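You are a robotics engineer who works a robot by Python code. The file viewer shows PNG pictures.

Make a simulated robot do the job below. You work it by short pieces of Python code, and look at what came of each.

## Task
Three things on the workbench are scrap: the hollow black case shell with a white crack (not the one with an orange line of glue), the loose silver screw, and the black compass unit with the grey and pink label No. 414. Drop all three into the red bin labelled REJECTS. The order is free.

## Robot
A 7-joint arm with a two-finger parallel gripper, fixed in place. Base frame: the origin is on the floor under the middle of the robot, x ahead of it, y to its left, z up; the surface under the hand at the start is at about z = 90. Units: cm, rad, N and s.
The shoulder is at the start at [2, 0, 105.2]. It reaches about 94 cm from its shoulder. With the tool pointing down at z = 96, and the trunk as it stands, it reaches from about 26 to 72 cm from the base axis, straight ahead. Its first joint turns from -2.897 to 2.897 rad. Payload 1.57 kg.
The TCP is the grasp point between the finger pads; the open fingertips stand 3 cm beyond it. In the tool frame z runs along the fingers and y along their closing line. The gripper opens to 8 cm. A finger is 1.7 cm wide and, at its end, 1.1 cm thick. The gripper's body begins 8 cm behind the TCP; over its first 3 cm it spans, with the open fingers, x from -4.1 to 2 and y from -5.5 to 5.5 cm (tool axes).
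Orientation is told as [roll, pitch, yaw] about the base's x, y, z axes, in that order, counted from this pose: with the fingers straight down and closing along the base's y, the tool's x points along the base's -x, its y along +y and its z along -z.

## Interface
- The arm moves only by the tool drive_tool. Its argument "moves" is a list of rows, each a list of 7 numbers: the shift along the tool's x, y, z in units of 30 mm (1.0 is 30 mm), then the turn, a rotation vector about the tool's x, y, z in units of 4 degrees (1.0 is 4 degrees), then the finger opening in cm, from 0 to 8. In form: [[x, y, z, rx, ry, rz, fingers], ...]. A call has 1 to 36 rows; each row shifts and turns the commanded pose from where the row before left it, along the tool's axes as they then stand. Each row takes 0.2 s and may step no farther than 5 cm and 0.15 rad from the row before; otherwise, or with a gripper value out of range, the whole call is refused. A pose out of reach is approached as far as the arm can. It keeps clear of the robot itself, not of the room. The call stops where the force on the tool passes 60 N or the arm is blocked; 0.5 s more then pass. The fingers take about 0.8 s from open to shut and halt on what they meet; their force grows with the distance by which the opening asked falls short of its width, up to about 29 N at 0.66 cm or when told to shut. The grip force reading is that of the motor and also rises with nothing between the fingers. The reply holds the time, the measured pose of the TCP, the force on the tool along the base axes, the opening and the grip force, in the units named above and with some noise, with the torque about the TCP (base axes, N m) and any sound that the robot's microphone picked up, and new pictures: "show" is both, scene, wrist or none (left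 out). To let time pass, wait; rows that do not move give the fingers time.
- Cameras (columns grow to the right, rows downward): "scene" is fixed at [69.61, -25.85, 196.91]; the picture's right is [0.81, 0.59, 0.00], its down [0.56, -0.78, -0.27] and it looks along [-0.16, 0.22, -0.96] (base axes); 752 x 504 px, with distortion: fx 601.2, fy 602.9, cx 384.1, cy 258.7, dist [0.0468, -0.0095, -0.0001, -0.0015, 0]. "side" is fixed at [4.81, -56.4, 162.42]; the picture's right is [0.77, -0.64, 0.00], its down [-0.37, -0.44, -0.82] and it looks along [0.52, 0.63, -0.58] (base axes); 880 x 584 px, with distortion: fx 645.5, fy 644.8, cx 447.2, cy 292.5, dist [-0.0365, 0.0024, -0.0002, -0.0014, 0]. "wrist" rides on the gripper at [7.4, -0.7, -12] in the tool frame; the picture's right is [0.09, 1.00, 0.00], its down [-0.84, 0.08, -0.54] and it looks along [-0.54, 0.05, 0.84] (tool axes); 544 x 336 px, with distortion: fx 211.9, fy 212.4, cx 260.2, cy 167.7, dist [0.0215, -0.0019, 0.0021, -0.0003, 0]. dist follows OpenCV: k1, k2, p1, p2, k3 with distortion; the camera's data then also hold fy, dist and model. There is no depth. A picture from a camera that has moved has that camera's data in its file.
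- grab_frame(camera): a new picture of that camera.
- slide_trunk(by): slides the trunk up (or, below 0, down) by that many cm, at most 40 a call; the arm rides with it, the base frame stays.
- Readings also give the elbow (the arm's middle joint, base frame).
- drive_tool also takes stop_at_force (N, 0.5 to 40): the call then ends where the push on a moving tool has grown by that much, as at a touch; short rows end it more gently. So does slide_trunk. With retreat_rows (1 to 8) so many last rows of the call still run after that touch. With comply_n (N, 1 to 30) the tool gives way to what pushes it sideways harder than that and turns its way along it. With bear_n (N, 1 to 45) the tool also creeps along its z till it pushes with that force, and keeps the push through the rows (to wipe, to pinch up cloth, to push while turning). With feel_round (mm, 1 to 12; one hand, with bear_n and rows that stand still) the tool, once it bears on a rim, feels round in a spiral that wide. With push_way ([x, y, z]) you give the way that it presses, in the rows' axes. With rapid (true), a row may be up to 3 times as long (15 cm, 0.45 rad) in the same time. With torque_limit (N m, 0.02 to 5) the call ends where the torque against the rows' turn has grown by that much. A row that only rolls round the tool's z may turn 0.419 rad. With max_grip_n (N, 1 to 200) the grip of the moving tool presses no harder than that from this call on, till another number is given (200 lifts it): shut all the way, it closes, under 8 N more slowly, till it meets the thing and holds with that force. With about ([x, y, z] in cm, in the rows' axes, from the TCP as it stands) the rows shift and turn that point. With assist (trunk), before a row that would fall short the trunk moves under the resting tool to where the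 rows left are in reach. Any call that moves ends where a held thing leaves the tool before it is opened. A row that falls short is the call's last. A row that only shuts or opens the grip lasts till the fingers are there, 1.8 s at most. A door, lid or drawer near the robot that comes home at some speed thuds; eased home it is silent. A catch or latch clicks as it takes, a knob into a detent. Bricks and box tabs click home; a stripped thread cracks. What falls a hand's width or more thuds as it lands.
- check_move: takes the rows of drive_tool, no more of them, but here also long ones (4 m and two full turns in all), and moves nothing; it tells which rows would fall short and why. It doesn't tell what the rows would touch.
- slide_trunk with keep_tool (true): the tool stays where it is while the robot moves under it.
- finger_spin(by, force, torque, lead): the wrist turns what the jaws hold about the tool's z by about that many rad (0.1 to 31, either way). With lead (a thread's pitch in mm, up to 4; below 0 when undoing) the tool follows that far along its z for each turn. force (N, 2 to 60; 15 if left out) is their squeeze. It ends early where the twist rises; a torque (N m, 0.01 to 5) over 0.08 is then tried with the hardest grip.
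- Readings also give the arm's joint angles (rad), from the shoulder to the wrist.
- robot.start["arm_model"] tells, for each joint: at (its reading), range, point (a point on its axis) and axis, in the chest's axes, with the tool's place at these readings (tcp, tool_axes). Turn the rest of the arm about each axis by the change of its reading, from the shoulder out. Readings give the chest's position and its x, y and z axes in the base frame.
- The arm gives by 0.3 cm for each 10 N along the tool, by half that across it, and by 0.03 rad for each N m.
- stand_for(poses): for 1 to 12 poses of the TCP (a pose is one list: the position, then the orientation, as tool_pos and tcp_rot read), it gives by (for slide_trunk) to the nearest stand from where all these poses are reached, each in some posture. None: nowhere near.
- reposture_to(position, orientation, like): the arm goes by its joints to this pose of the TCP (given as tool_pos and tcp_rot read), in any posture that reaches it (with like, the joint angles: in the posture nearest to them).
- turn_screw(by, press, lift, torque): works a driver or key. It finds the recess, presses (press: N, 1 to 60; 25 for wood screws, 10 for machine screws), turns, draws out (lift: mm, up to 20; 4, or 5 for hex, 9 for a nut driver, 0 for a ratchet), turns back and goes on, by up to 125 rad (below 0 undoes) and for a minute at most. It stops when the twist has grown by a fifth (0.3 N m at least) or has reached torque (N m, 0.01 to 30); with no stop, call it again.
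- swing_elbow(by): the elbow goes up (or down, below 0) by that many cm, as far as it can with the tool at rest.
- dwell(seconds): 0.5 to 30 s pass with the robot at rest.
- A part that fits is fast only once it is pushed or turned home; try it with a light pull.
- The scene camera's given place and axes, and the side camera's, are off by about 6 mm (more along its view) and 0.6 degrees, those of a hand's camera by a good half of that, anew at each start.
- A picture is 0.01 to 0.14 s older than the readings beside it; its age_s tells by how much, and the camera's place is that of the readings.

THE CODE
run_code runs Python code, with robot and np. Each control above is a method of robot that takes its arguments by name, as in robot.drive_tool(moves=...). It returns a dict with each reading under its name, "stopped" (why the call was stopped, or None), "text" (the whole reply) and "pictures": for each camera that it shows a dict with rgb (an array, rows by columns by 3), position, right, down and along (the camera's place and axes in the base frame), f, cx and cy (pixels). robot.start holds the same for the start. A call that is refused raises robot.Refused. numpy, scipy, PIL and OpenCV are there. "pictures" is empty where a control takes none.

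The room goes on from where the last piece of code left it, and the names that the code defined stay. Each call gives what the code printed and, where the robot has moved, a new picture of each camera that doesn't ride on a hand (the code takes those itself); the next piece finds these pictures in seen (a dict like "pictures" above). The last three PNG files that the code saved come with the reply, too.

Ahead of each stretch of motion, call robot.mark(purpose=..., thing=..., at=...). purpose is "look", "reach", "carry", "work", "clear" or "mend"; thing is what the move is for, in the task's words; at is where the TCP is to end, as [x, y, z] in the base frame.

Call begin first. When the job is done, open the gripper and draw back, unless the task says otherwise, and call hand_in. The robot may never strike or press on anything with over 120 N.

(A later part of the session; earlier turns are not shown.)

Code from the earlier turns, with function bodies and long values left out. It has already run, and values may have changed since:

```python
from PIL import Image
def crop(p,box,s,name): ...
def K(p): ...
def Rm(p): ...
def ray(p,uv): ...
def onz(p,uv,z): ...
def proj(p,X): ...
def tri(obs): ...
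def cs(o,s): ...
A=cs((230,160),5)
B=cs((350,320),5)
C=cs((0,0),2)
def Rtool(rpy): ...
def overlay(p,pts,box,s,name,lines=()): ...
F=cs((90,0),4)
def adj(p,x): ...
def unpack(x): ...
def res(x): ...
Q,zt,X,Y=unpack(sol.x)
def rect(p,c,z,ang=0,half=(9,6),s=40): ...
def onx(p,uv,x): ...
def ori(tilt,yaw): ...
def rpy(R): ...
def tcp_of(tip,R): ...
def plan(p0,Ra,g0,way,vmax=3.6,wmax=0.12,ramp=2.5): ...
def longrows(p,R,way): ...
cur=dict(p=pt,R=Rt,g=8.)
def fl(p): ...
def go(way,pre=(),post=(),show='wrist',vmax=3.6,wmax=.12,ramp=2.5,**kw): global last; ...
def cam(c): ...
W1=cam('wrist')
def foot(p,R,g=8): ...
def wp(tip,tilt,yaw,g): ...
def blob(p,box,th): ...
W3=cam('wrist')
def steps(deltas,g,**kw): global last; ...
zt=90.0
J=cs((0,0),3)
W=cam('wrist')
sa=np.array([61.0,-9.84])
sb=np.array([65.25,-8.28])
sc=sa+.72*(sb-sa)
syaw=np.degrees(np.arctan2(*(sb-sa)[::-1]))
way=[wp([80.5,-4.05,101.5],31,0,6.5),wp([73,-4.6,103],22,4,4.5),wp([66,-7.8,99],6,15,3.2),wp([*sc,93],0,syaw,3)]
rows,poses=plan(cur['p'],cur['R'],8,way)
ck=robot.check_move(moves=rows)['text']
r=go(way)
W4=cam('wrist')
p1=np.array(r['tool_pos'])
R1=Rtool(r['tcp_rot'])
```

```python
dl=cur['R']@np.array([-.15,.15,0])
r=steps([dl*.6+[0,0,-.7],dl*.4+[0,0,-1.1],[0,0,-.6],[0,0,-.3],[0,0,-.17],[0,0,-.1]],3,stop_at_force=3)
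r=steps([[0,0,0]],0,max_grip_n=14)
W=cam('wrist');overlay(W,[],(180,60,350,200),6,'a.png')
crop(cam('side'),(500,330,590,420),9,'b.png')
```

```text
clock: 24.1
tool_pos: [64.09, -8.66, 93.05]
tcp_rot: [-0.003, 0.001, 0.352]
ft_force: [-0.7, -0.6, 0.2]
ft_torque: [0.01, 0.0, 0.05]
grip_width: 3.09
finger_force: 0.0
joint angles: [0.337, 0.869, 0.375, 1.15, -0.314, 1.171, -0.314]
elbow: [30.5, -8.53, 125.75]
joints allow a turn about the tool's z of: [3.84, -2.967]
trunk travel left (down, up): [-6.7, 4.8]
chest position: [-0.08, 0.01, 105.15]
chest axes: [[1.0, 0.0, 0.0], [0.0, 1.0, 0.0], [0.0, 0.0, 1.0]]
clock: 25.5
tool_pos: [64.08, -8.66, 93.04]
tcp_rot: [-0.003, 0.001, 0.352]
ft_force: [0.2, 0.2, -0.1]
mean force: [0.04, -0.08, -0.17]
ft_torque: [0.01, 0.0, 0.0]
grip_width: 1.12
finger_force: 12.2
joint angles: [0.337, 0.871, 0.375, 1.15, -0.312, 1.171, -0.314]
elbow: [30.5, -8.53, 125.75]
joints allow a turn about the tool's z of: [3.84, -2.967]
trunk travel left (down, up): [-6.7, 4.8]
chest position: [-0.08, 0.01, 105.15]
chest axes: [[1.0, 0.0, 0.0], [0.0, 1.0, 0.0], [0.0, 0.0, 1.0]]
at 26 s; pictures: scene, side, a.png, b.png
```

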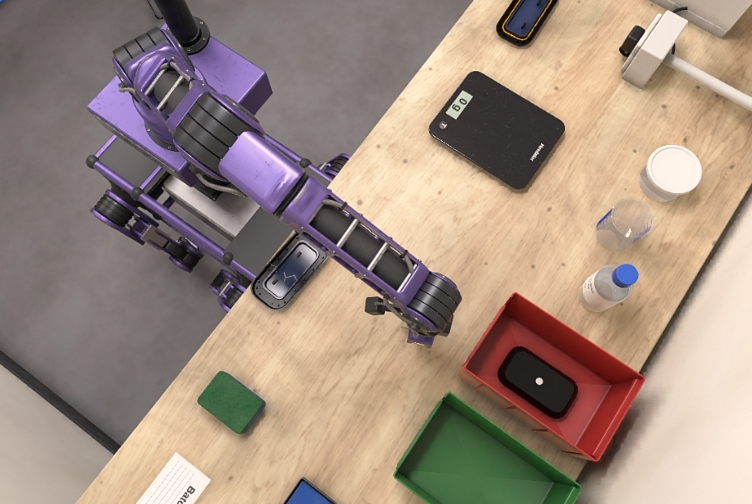

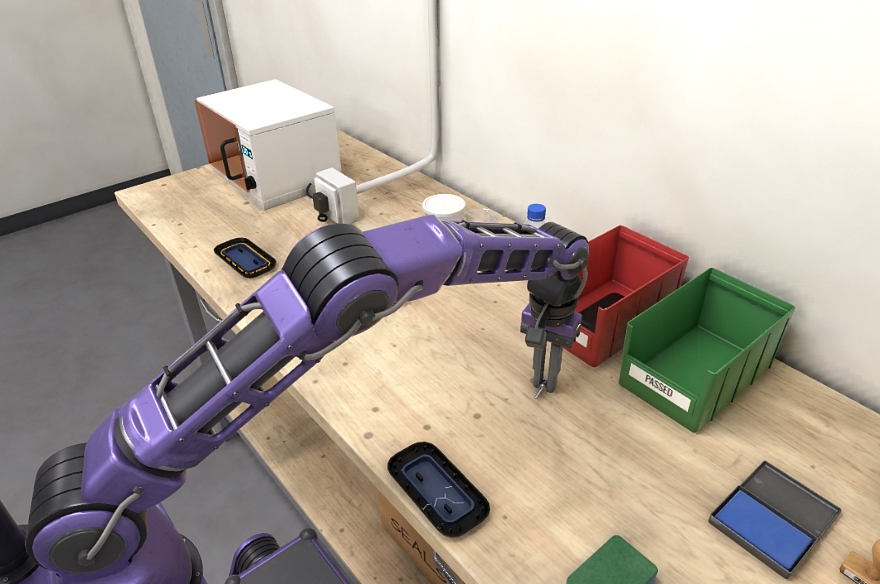

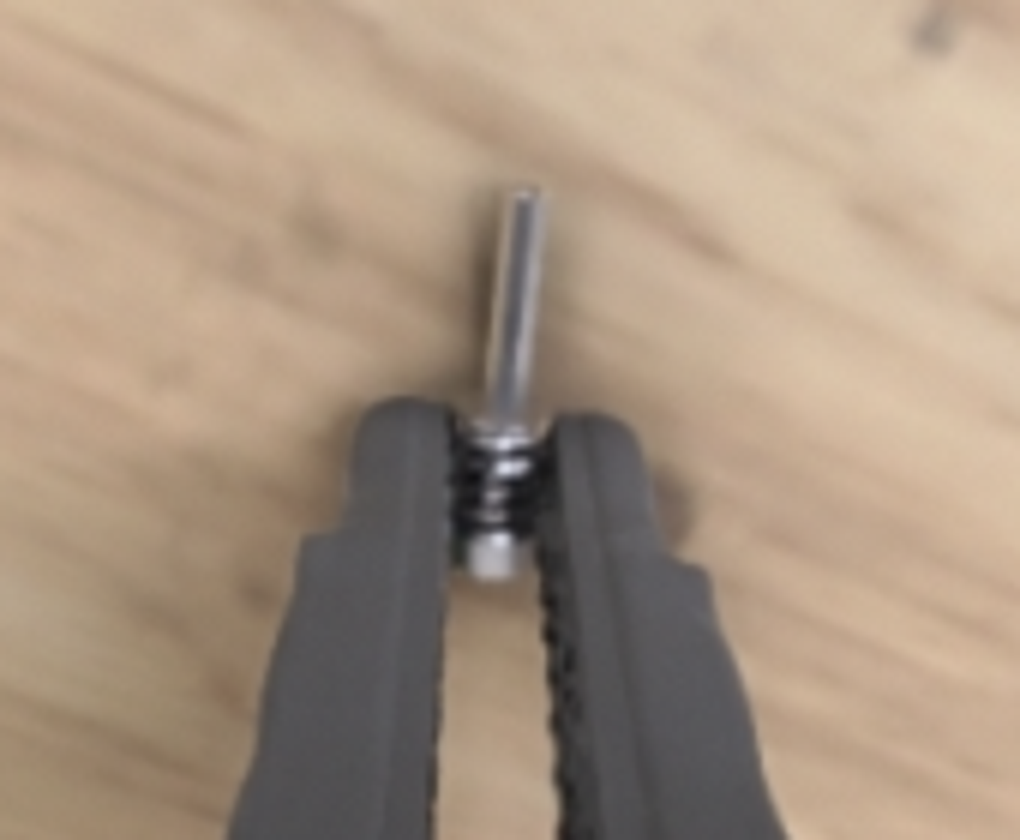

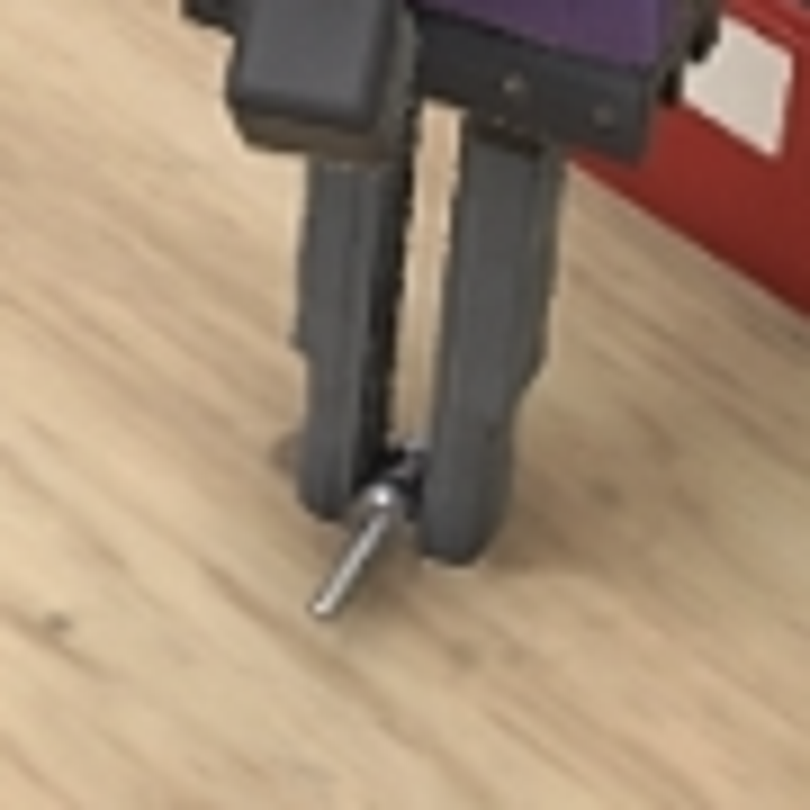

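```python
way=[wp([64.4,-8.5,94.5],1,20,0),wp([69.5,-5,101.3],10,20,0),wp([76,-2.9,101.3],19,20,0),wp([78.2,-2.6,97.5],20,20,0),wp([78.4,-2.6,93.6],20,20,0)]
rows,poses=plan(cur['p'],cur['R'],0,way,2.6);ck=robot.check_move(moves=rows)['text'];print(ck)
for p,R in poses: print(p+R@[3.6,0,2.8],p+R@[-1.3,0,3], p+R@[-4.1,-5,-8],p+R@[2,5,-8])
assert 'every row' in ck
robot.mark(purpose='carry',thing='loose silver screw',at=fl(way[-1][0]))
r=go(way,vmax=2.6)
W=cam('wrist');overlay(W,[],(0,0,544,336),2,'a.png')
crop(cam('side'),(460,160,720,380),4,'b.png')
```

```text
every row is in reach
[60.773 -9.763 90.725] [65.373 -8.076 90.526] [ 69.72  -11.808 101.527] [ 60.551  -4.519 101.525]
[60.82  -9.755 92.198] [65.423 -8.073 92.017] [ 69.728 -11.823 103.028] [ 60.568  -4.524 103.004]
[61.013 -9.732 94.623] [65.62  -8.056 94.508] [ 69.781 -11.862 105.555] [ 60.63   -4.551 105.449]
[61.692 -9.263 96.874] [66.301 -7.586 96.887] [ 70.191 -11.491 107.998] [ 61.044  -4.178 107.734]
[62.863 -8.35  98.802] [67.467 -6.674 98.995] [ 70.971 -10.72  110.185] [ 61.837  -3.402 109.695]
[ 64.44   -7.212 100.336] [ 69.031  -5.541 100.758] [ 72.045  -9.765 112.023] [ 62.938  -2.438 111.252]
[ 66.65   -5.995 100.828] [ 71.208  -4.336 101.551] [ 73.564  -8.799 112.88 ] [ 64.513  -1.452 111.736]
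[ 69.201  -5.06  100.609] [ 73.702  -3.421 101.659] [ 75.334  -8.148 113.009] [ 66.37   -0.769 111.461]
[ 71.789  -4.296 100.395] [ 76.223  -2.682 101.73 ] [ 77.216  -7.641 113.055] [ 68.349  -0.227 111.156]
[73.908 -3.907 99.302] [ 78.308  -2.306 100.756] [ 79.031  -7.363 112.059] [ 70.211   0.068 110.013]
[74.864 -3.787 97.004] [79.256 -2.188 98.49 ] [ 79.907  -7.272 109.785] [ 71.1     0.164 107.7  ]
[75.103 -3.78  94.538] [79.494 -2.182 96.026] [ 80.141  -7.268 107.32 ] [ 71.335   0.169 105.234]
[75.153 -3.78  93.052] [79.544 -2.182 94.54 ] [ 80.192  -7.268 105.835] [ 71.385   0.169 103.748]
[75.157 -3.78  92.557] [79.548 -2.182 94.045] [ 80.195  -7.268 105.339] [ 71.389   0.169 103.253]
14 rows; clock: 28.7
tool_pos: [77.35, -2.87, 96.48]
tcp_rot: [-0.001, -0.347, 0.35]
ft_force: [-0.3, -1.3, -0.6]
ft_torque: [0.0, -0.01, -0.03]
grip_width: 1.12
finger_force: 12.6
joint angles: [0.209, 1.094, 0.408, 0.651, -0.244, 1.112, -0.351]
elbow: [35.02, -5.68, 118.7]
joints allow a turn about the tool's z of: [3.491, -2.793]
trunk travel left (down, up): [-6.7, 4.8]
chest position: [-0.08, 0.01, 105.15]
chest axes: [[1.0, 0.0, 0.0], [0.0, 1.0, 0.0], [0.0, 0.0, 1.0]]
at 29 s; pictures: scene, side, a.png, b.png
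```

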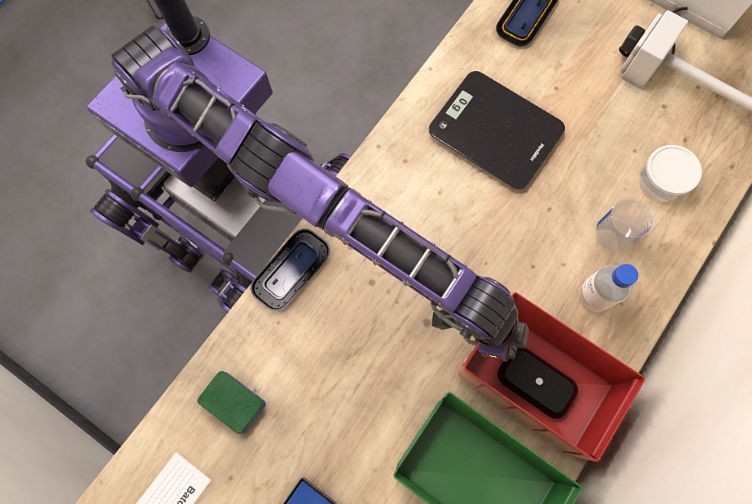

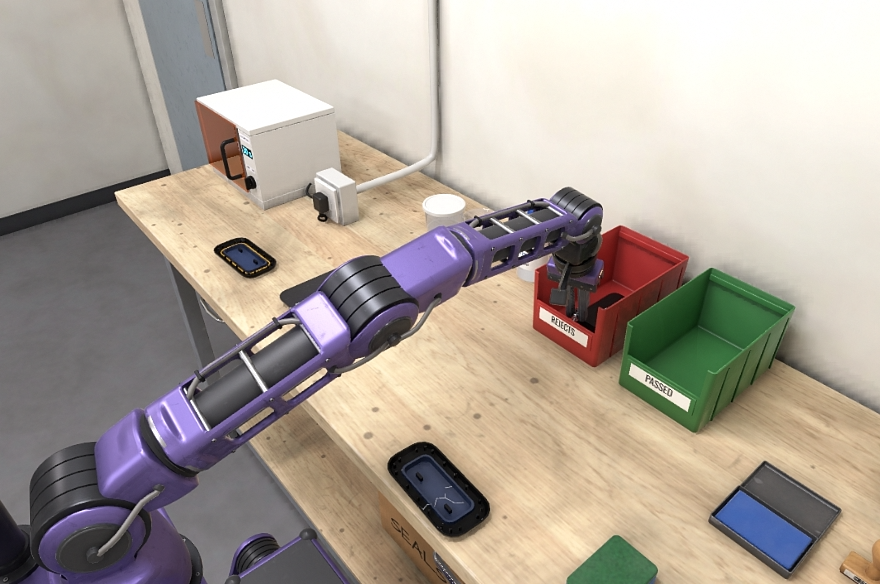

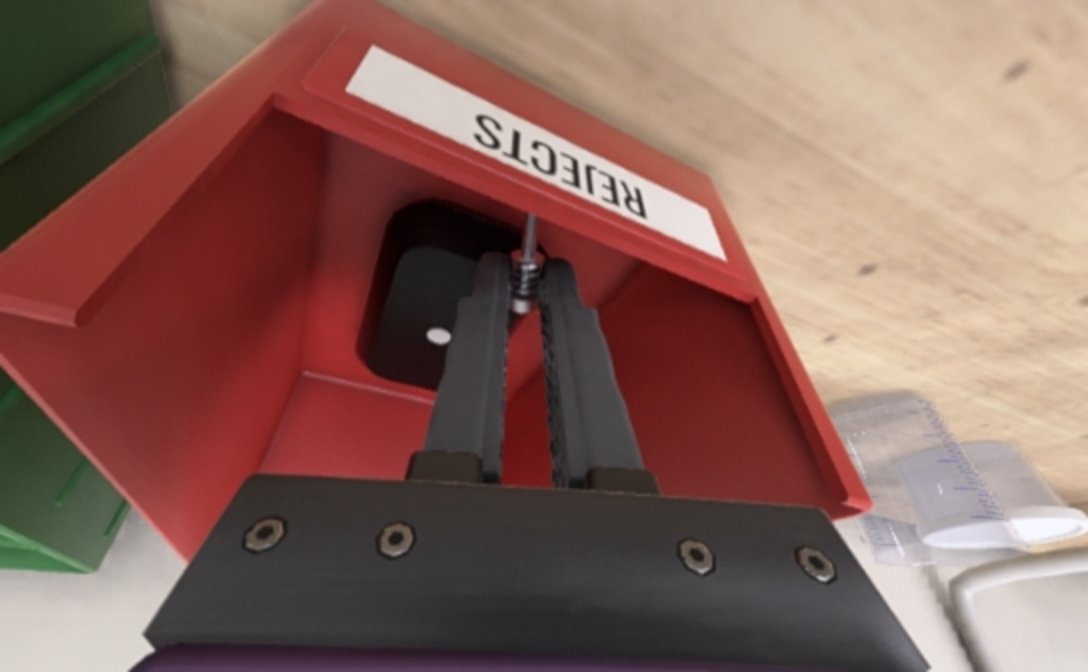

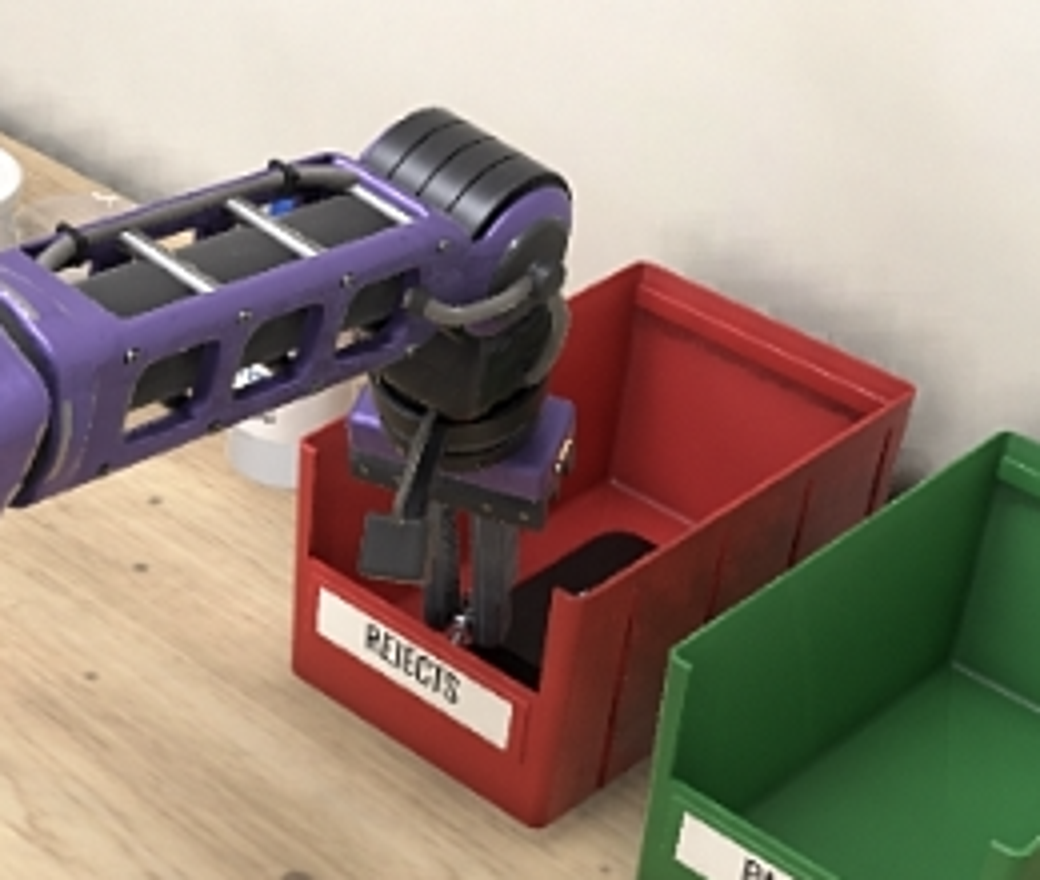

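```python
robot.mark(purpose='clear',thing='loose silver screw',at=fl(cur['p']))
r=steps([[0,0,0],[0,0,0]],2.6)
W=cam('wrist');overlay(W,[],(0,0,544,336),2,'c.png')
hc=np.array([38.55,-13.0]);hyaw=87.
robot.mark(purpose='reach',thing='hollow black case shell with a white crack',at=fl([*hc,93.1]))
way=[wp([77,-3.1,100.5],19,20,2.6),wp([70,-4.7,103],15,28,4),wp([46,-11,99.5],3,74,8),wp([*hc,92.4],0,hyaw,8)]
rows,poses=plan(cur['p'],cur['R'],2.6,way,3.8);ck=robot.check_move(moves=rows)['text'];print(ck);assert 'every row' in ck
r=go(way,vmax=3.8)
W5=cam('wrist');p1=np.array(r['tool_pos']);R1=Rtool(r['tcp_rot'])
overlay(W5,[[*xy,zt] for xy in X[:4]],(0,0,544,336),3,'a.png',foot(p1+[0,0,91-92.4],R1)+foot(p1,R1))
im=rect(W5,hc,91.0,np.radians(hyaw),s=70);Image.fromarray((255*(im/255.)**.6).astype(np.uint8)).save('b.png')
```

```text
clock: 29.4
tool_pos: [77.35, -2.86, 96.47]
tcp_rot: [-0.001, -0.347, 0.35]
ft_force: [0.0, -0.1, 0.1]
mean force: [0.01, 0.12, 0.13]
ft_torque: [0.01, 0.04, -0.02]
grip_width: 2.62
finger_force: 0.1
joint angles: [0.209, 1.094, 0.408, 0.651, -0.244, 1.112, -0.351]
elbow: [35.02, -5.68, 118.7]
joints allow a turn about the tool's z of: [3.491, -2.793]
trunk travel left (down, up): [-6.7, 4.8]
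chest position: [-0.08, 0.01, 105.15]
chest axes: [[1.0, 0.0, 0.0], [0.0, 1.0, 0.0], [0.0, 0.0, 1.0]]
every row is in reach
17 rows; clock: 33.3
tool_pos: [38.53, -13.13, 95.15]
tcp_rot: [-0.005, 0.001, 1.519]
ft_force: [-0.3, 0.8, -0.2]
ft_torque: [0.01, 0.0, 0.03]
grip_width: 7.88
finger_force: 0.0
joint angles: [0.99, 0.276, 0.723, 2.129, -0.25, 0.815, -1.632]
elbow: [10.65, -9.37, 139.25]
joints allow a turn about the tool's z of: [4.887, -2.094]
trunk travel left (down, up): [-6.7, 4.8]
chest position: [-0.08, 0.01, 105.12]
chest axes: [[1.0, 0.0, 0.0], [0.0, 1.0, 0.0001], [0.0, -0.0001, 1.0]]
at 33 s; pictures: scene, side, c.png, a.png, b.png
```

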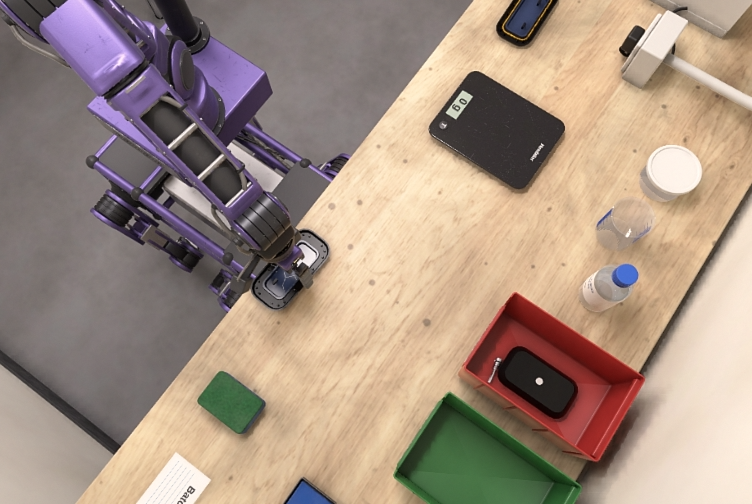

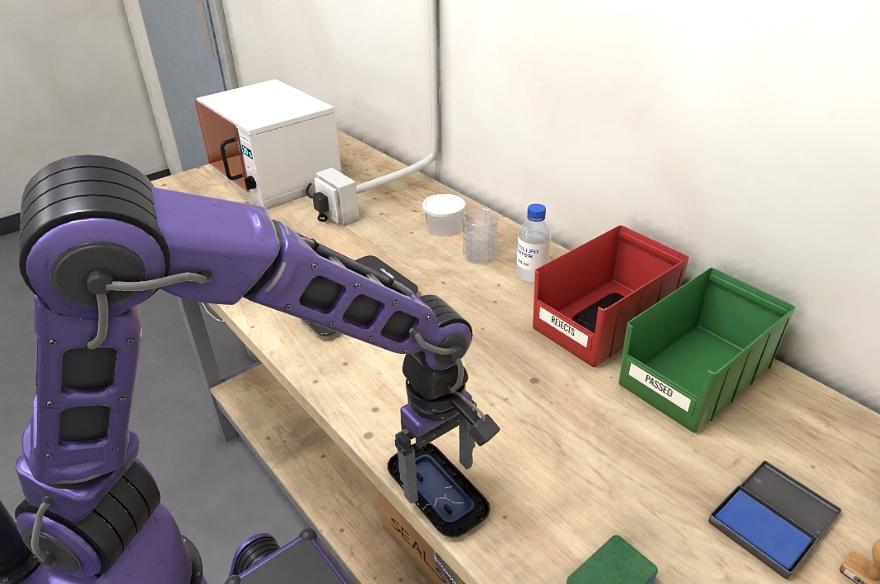

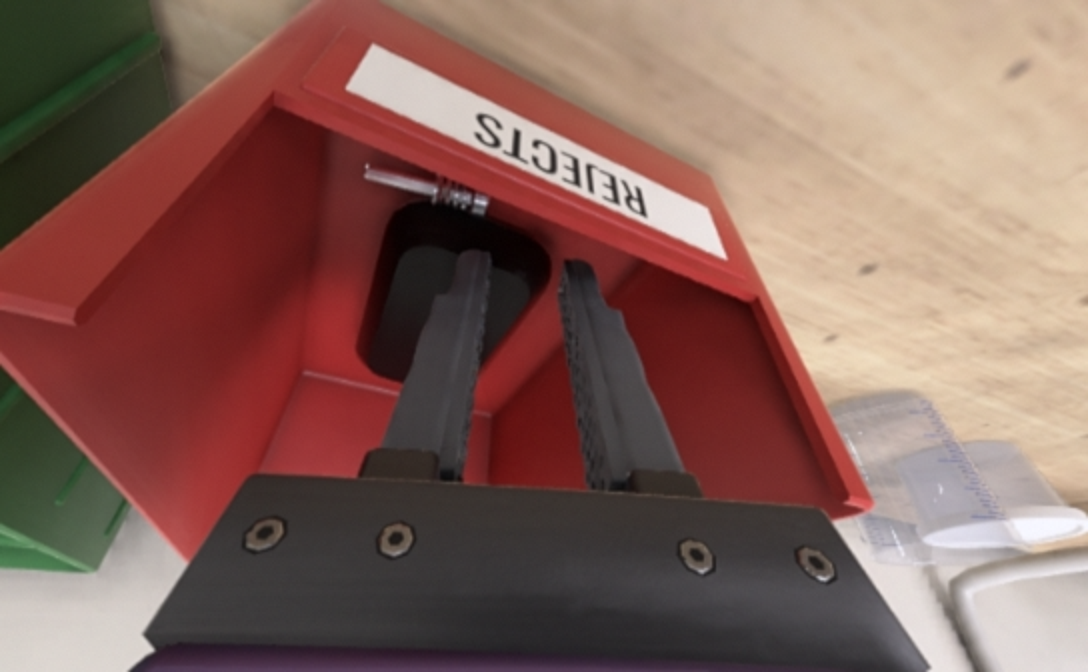

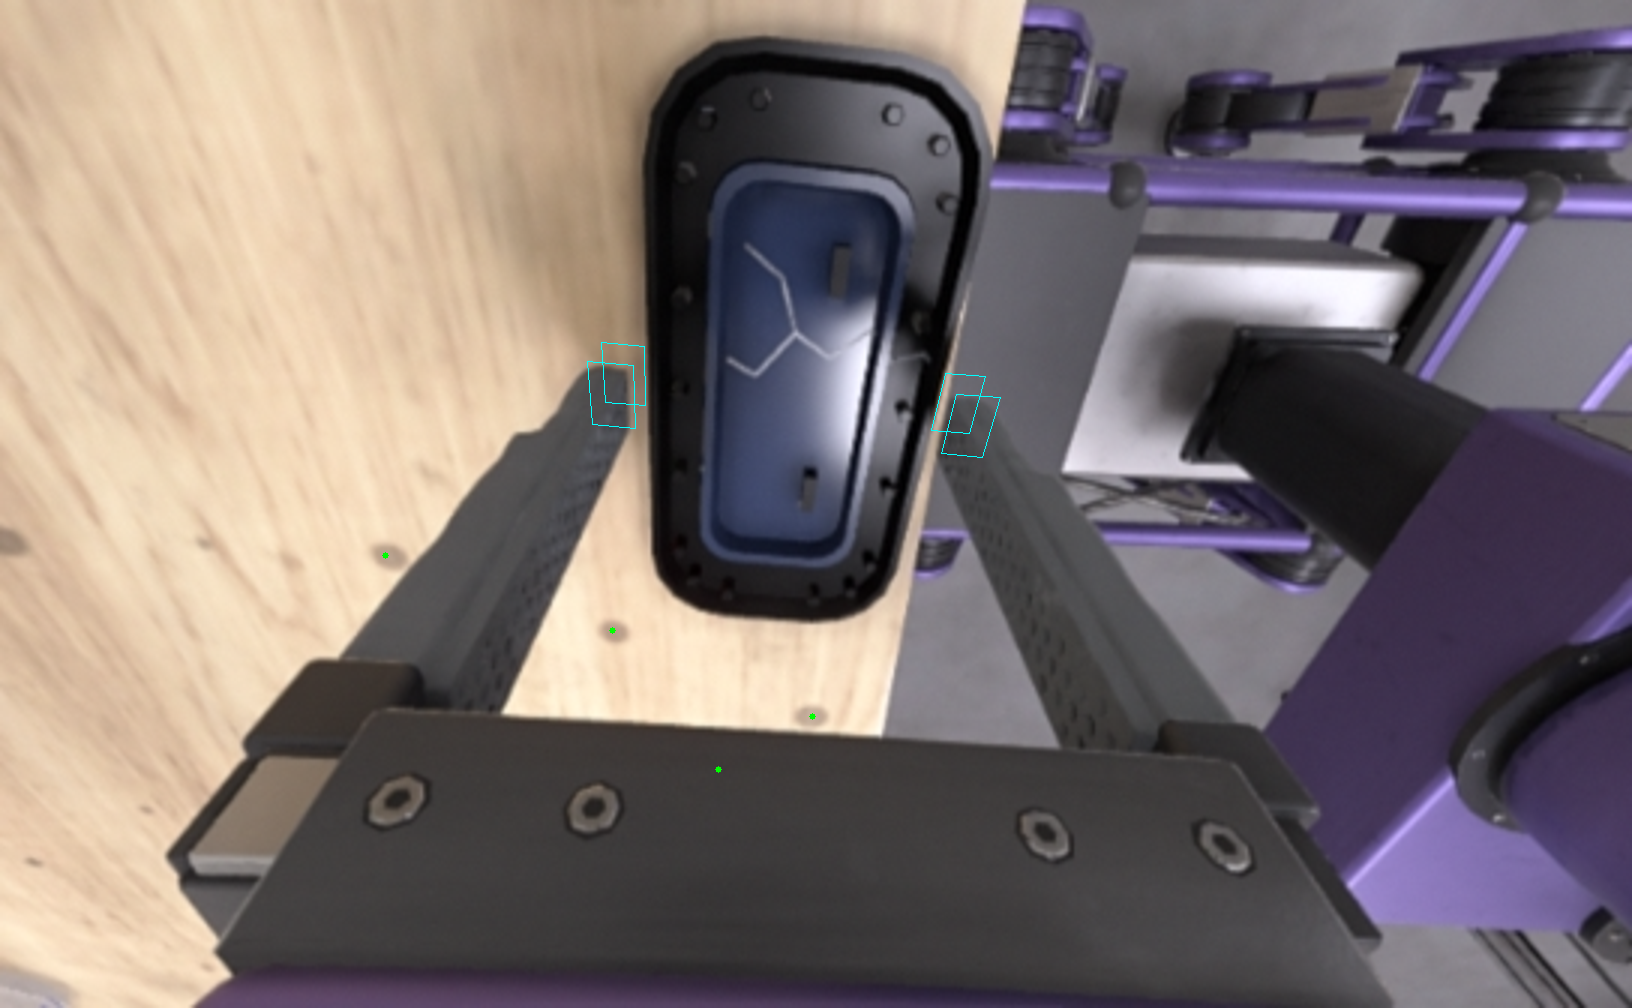

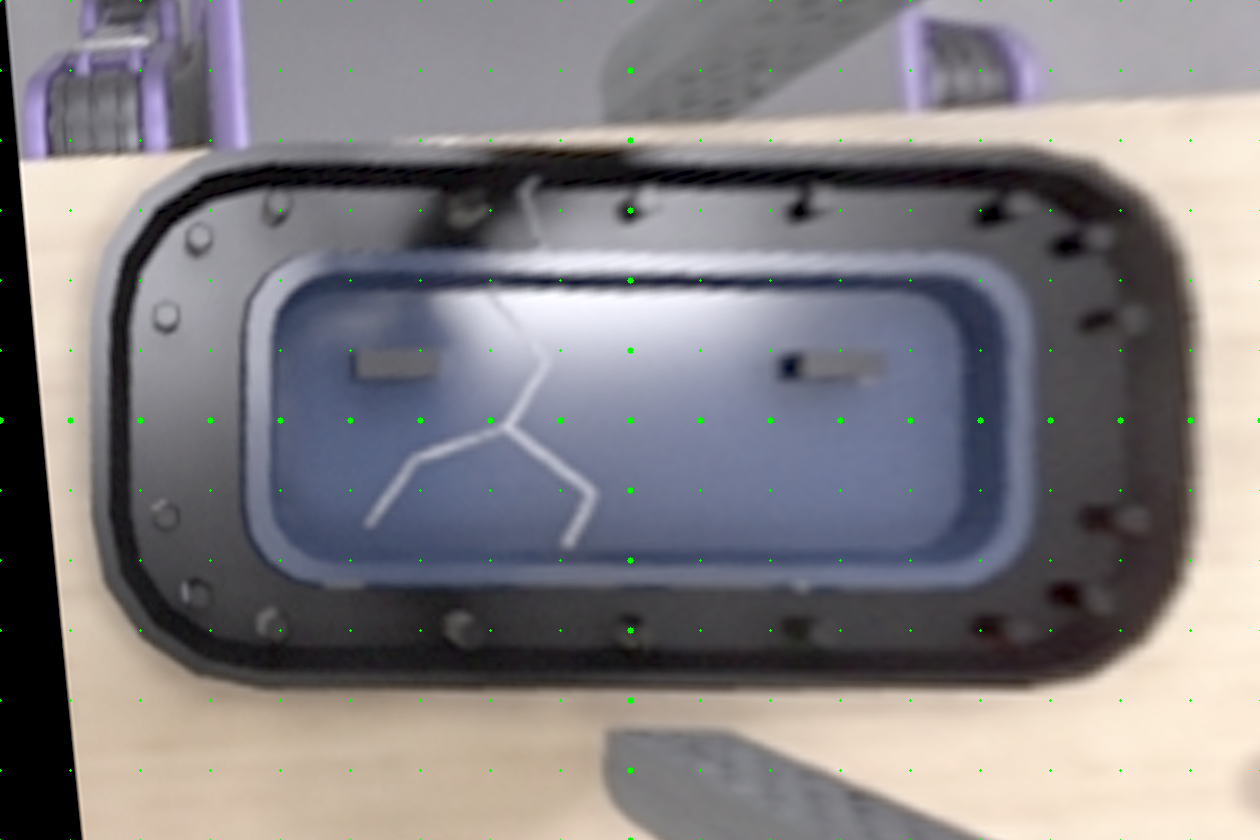

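```python
def unrect(p,c,z,ang,px,half=(9,6),s=40):
    a=px[0]/s-half[0];b=-(px[1]/s-half[1]);ca,sa=np.cos(ang),np.sin(ang)
    return proj(p,[c[0]+a*ca-b*sa,c[1]+a*sa+b*ca,z])[0]
U=lambda u,v:unrect(W5,hc,91.,np.radians(hyaw),(u,v),s=70)
print('crack junction',tri([(W5,U(507,427)),(Q['side'],B(476,888)),(Q['wrist'],F(245,113))]))
print('crack end',tri([(W5,U(370,524)),(Q['side'],B(568,913)),(Q['wrist'],F(206,142))]))
print('tab',tri([(W5,U(397,364)),(Q['side'],B(491,938)),(Q['scene'],A(225,605))]))
print('crack bend',tri([(W5,U(545,357)),(Q['side'],B(436,892)),(Q['wrist'],F(256,88))]))
im=Image.fromarray((255*(W1['rgb']/255.)**.45).astype(np.uint8)).crop((0,0,60,90)).resize((600,900),Image.BICUBIC);im.save('a.png')
```

```text
crack junction (array([ 38.548, -14.645,  90.274]), [array([-0.1, -1.5]), array([-0.3, -0.6]), array([ 0.2, -0.1])])
crack end (array([ 39.912, -16.721,  90.081]), [array([-0.3, -1.7]), array([-0.8, -0.4]), array([0.1, 0.2])])
tab (array([ 37.584, -16.35 ,  90.713]), [array([-0.3, -1.9]), array([-0.7, -0.4]), array([ 0.2, -0.1])])
crack bend (array([ 37.582, -14.027,  90.282]), [array([-0.6, -1.5]), array([-0.9, -0.5]), array([-0.1,  0. ])])
at 33 s; pictures: a.png
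```

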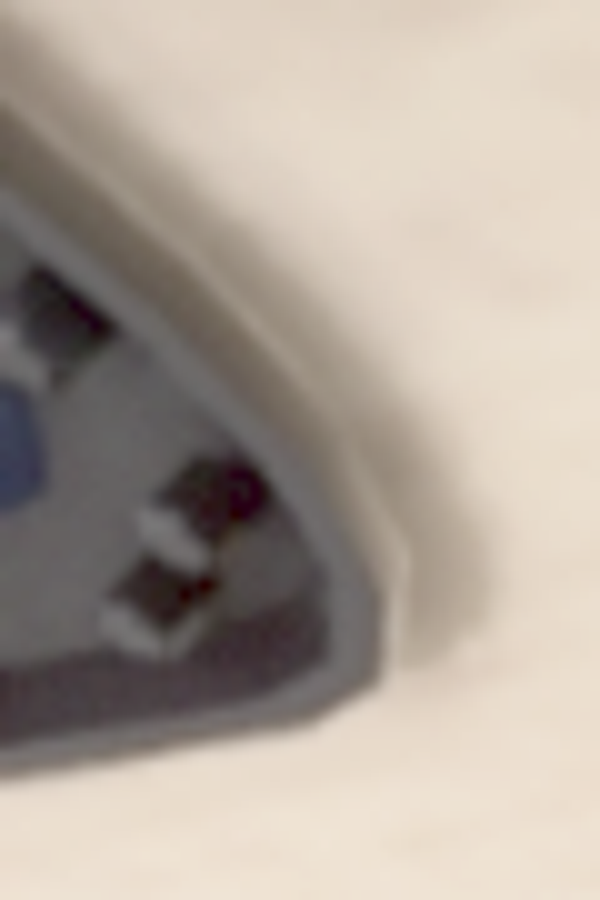

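```python
robot.mark(purpose='reach',thing='hollow black case shell with a white crack',at=[41.36,-13.0,93.3])
r=steps([[.5,.02,0],[.9,.04,-.05],[.9,.04,-.15],[.53,.03,-.35],[0,0,-.5],[0,0,-.4],[0,0,-.22],[0,0,-.14],[0,0,-.1],[0,0,-.08]],[6.5,5,3.6]+[3.6]*7,stop_at_force=3)
W6=cam('wrist');overlay(W6,[],(160,0,400,220),5,'a.png')
crop(cam('side'),(370,400,520,550),7,'b.png')
```

```text
clock: 36.0
tool_pos: [41.37, -13.07, 93.25]
tcp_rot: [-0.001, -0.001, 1.517]
ft_force: [0.9, 0.2, 0.0]
ft_torque: [-0.01, -0.03, -0.01]
grip_width: 3.59
finger_force: 0.0
joint angles: [0.901, 0.382, 0.679, 2.058, -0.332, 0.808, -1.541]
elbow: [13.47, -11.25, 137.55]
joints allow a turn about the tool's z of: [5.76, -2.094]
trunk travel left (down, up): [-6.7, 4.8]
chest position: [-0.07, 0.01, 105.12]
chest axes: [[1.0, 0.0, -0.0001], [0.0, 1.0, 0.0001], [0.0001, -0.0001, 1.0]]
at 36 s; pictures: scene, side, a.png, b.png
```

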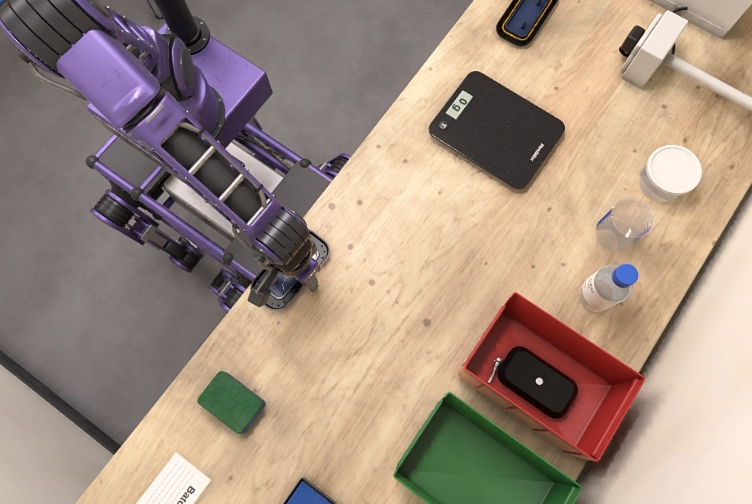

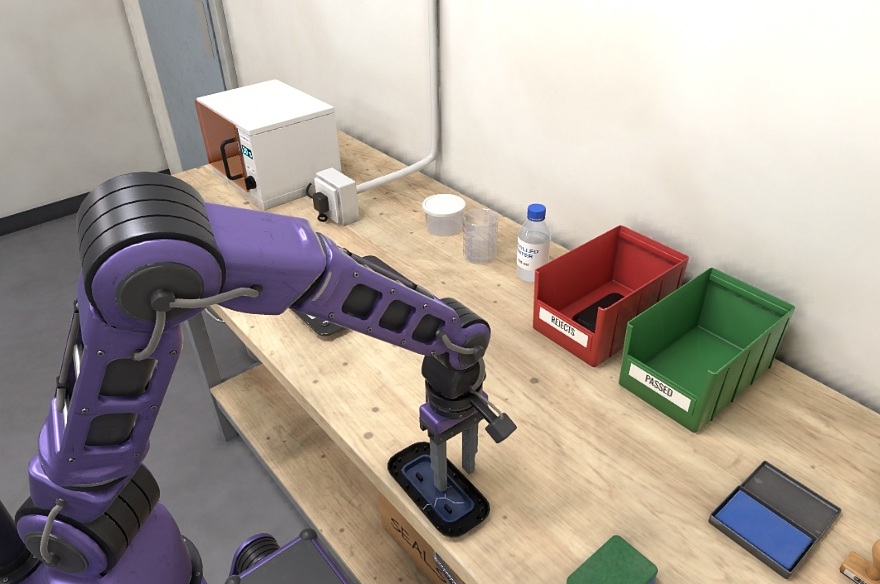

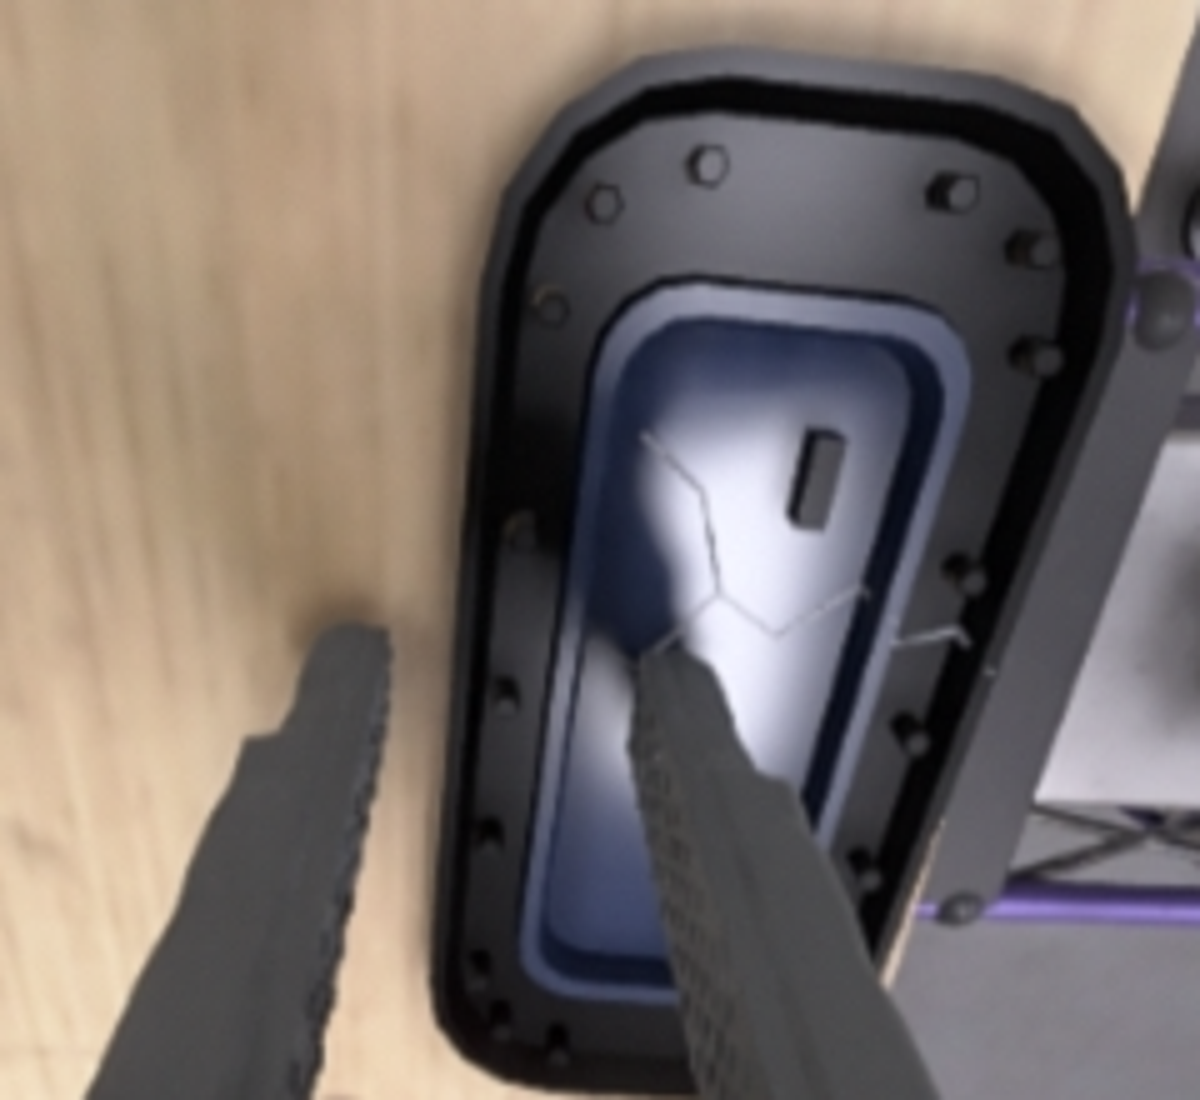

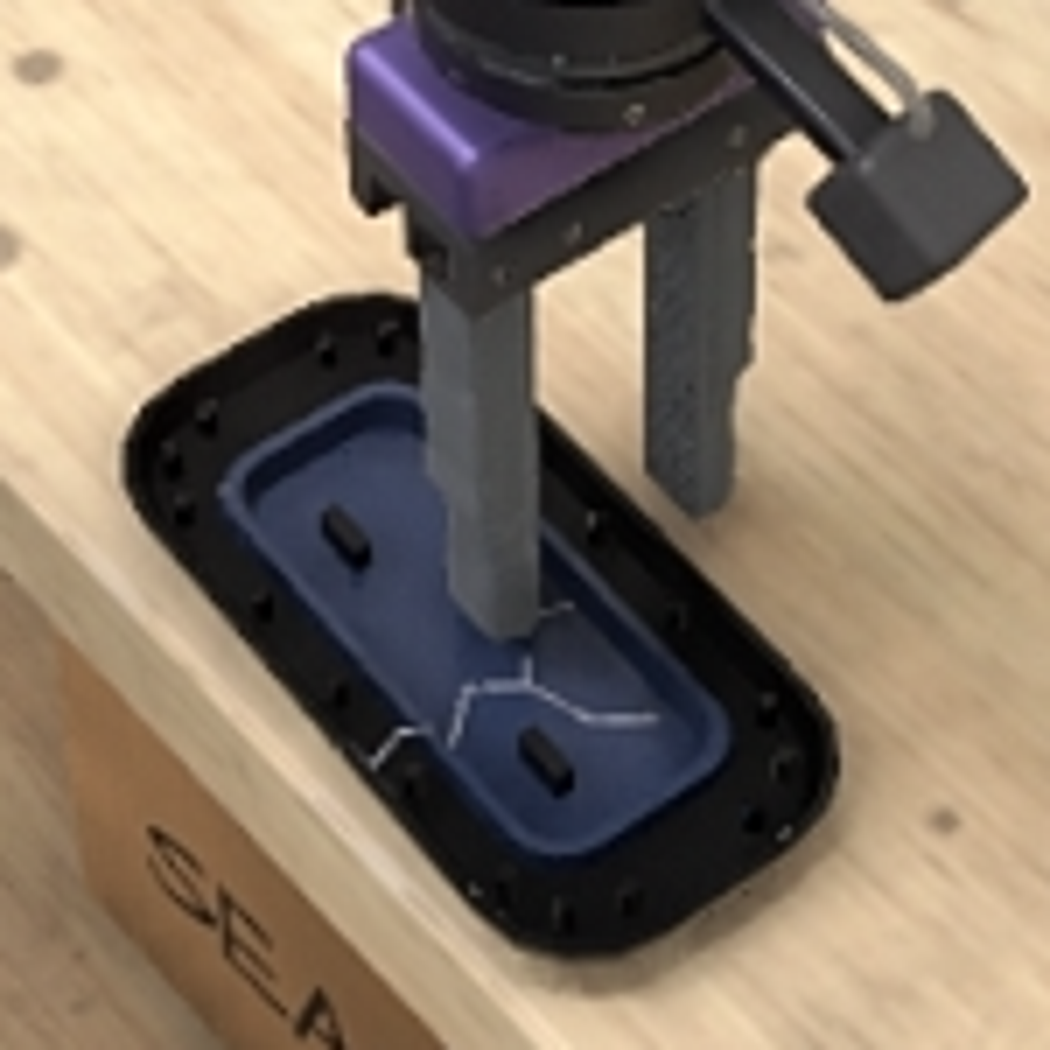

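```python
r=steps([[0,0,0]],0,max_grip_n=16)
W=cam('wrist');overlay(W,[],(160,0,400,220),4,'a.png')
crop(cam('side'),(370,400,520,550),6,'b.png')
```

```text
clock: 37.2
tool_pos: [41.36, -13.06, 93.24]
tcp_rot: [-0.001, -0.001, 1.517]
ft_force: [-0.3, 0.1, 0.1]
mean force: [0.05, 0.01, 0.09]
ft_torque: [0.02, 0.02, -0.01]
grip_width: 1.81
finger_force: 14.5
joint angles: [0.901, 0.382, 0.679, 2.058, -0.332, 0.808, -1.541]
elbow: [13.47, -11.25, 137.55]
joints allow a turn about the tool's z of: [5.76, -2.094]
trunk travel left (down, up): [-6.7, 4.8]
chest position: [-0.08, 0.01, 105.12]
chest axes: [[1.0, 0.0, 0.0], [0.0, 1.0, 0.0], [0.0, 0.0, 1.0]]
at 37 s; pictures: scene, side, a.png, b.png
```

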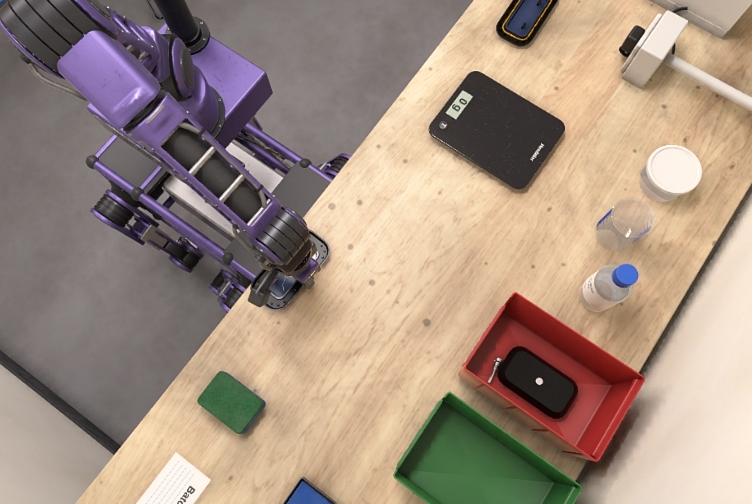

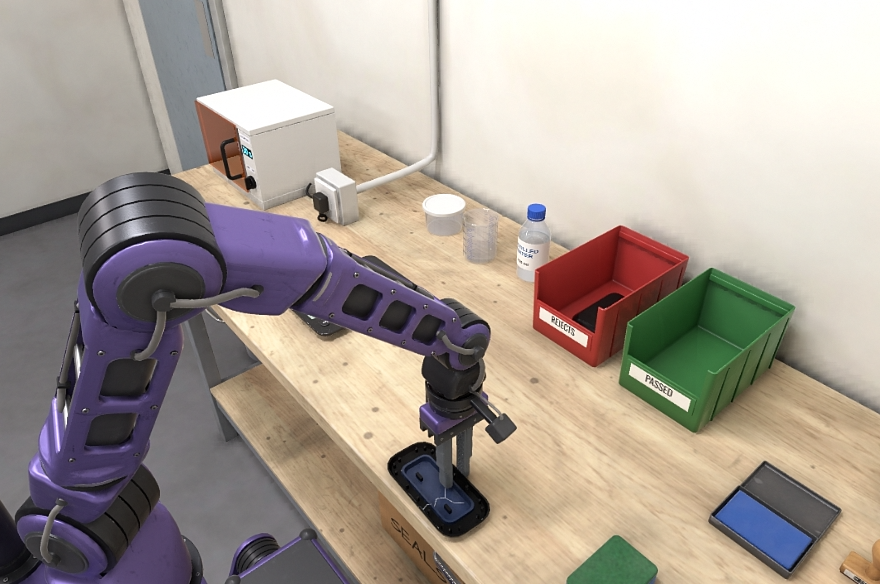

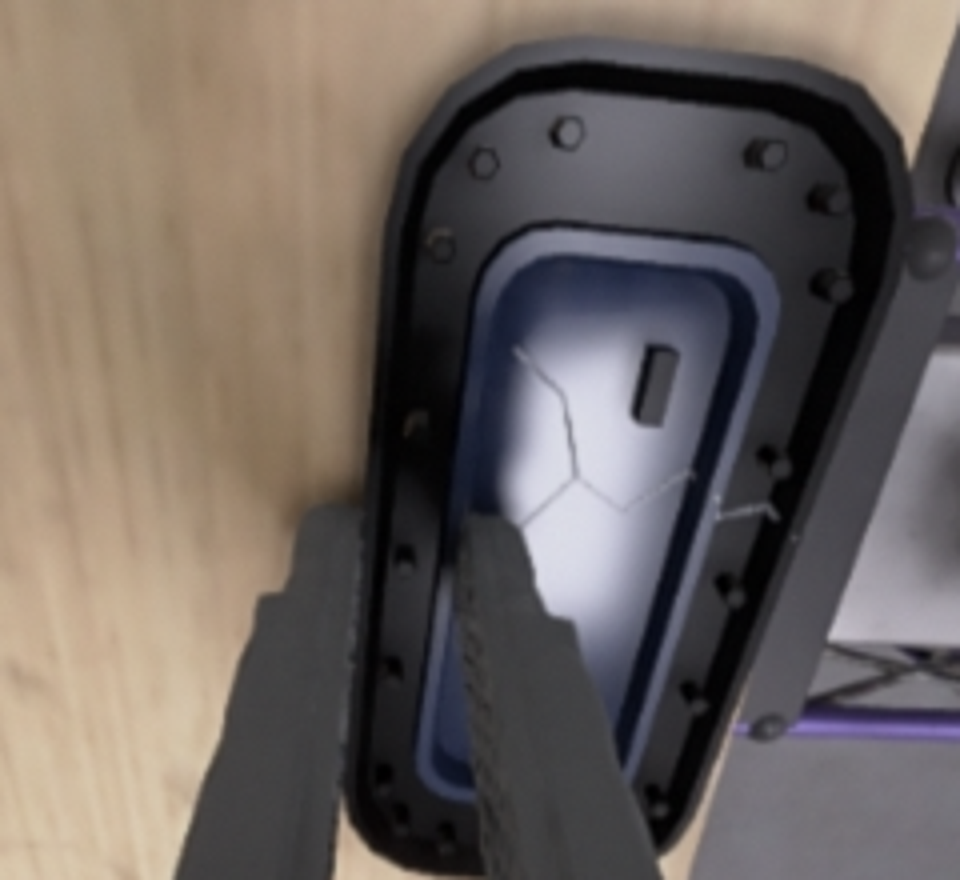

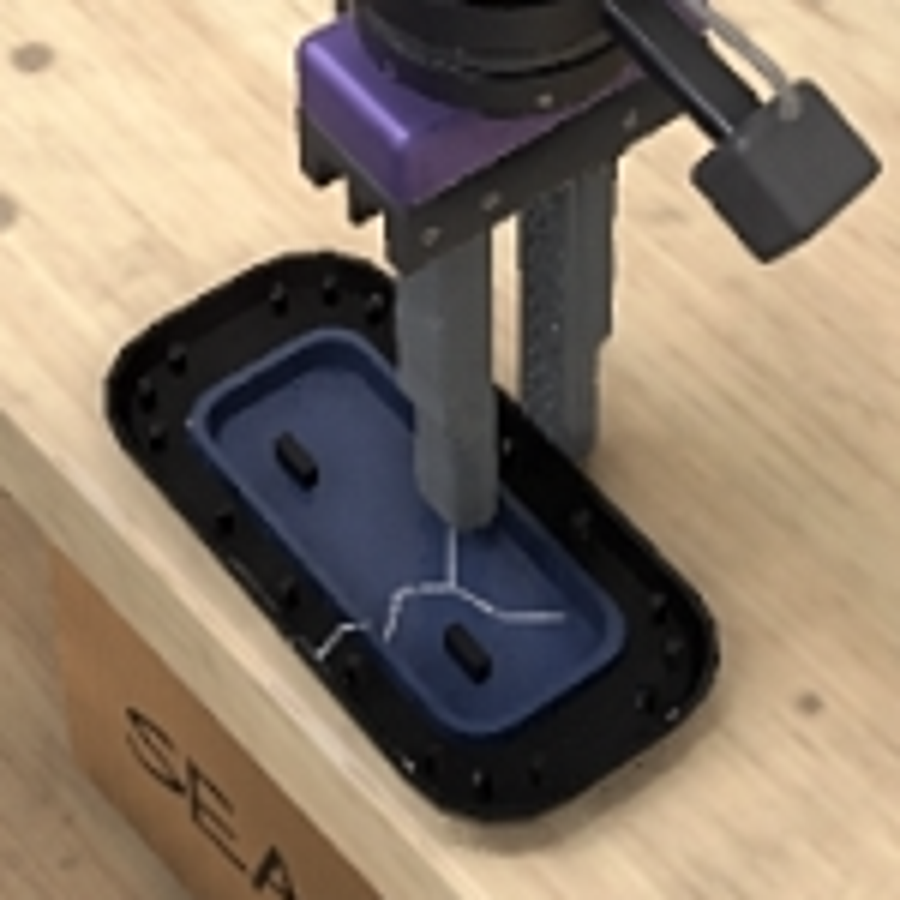

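```python
Wg=W
fin=wp([84.6,-7.0,97.2],33,0,0)
robot.mark(purpose='carry',thing='hollow black case shell with a white crack',at=fl(fin[0]))
t0=cur['p']+3*cur['R'][:,2]
r=go([wp(t0+[.5,0,1.3],0,87,0),wp(t0+[5,.4,3.3],0,80,0)],vmax=1.6,ramp=2)
W=cam('wrist');overlay(W,[],(160,0,400,220),4,'a.png')
crop(cam('side'),(370,370,550,550),5,'b.png')
```

```text
7 rows; clock: 38.9
tool_pos: [46.47, -12.51, 96.71]
tcp_rot: [-0.001, 0.001, 1.4]
ft_force: [0.2, 0.0, 0.1]
ft_torque: [-0.02, 0.0, 0.01]
grip_width: 1.81
finger_force: 13.8
joint angles: [0.801, 0.436, 0.653, 1.859, -0.321, 0.955, -1.403]
elbow: [15.83, -11.05, 136.62]
joints allow a turn about the tool's z of: [5.585, -2.269]
trunk travel left (down, up): [-6.7, 4.8]
chest position: [-0.07, 0.01, 105.12]
chest axes: [[1.0, 0.0, -0.0002], [0.0, 1.0, 0.0], [0.0002, 0.0, 1.0]]
at 39 s; pictures: scene, side, a.png, b.png
```

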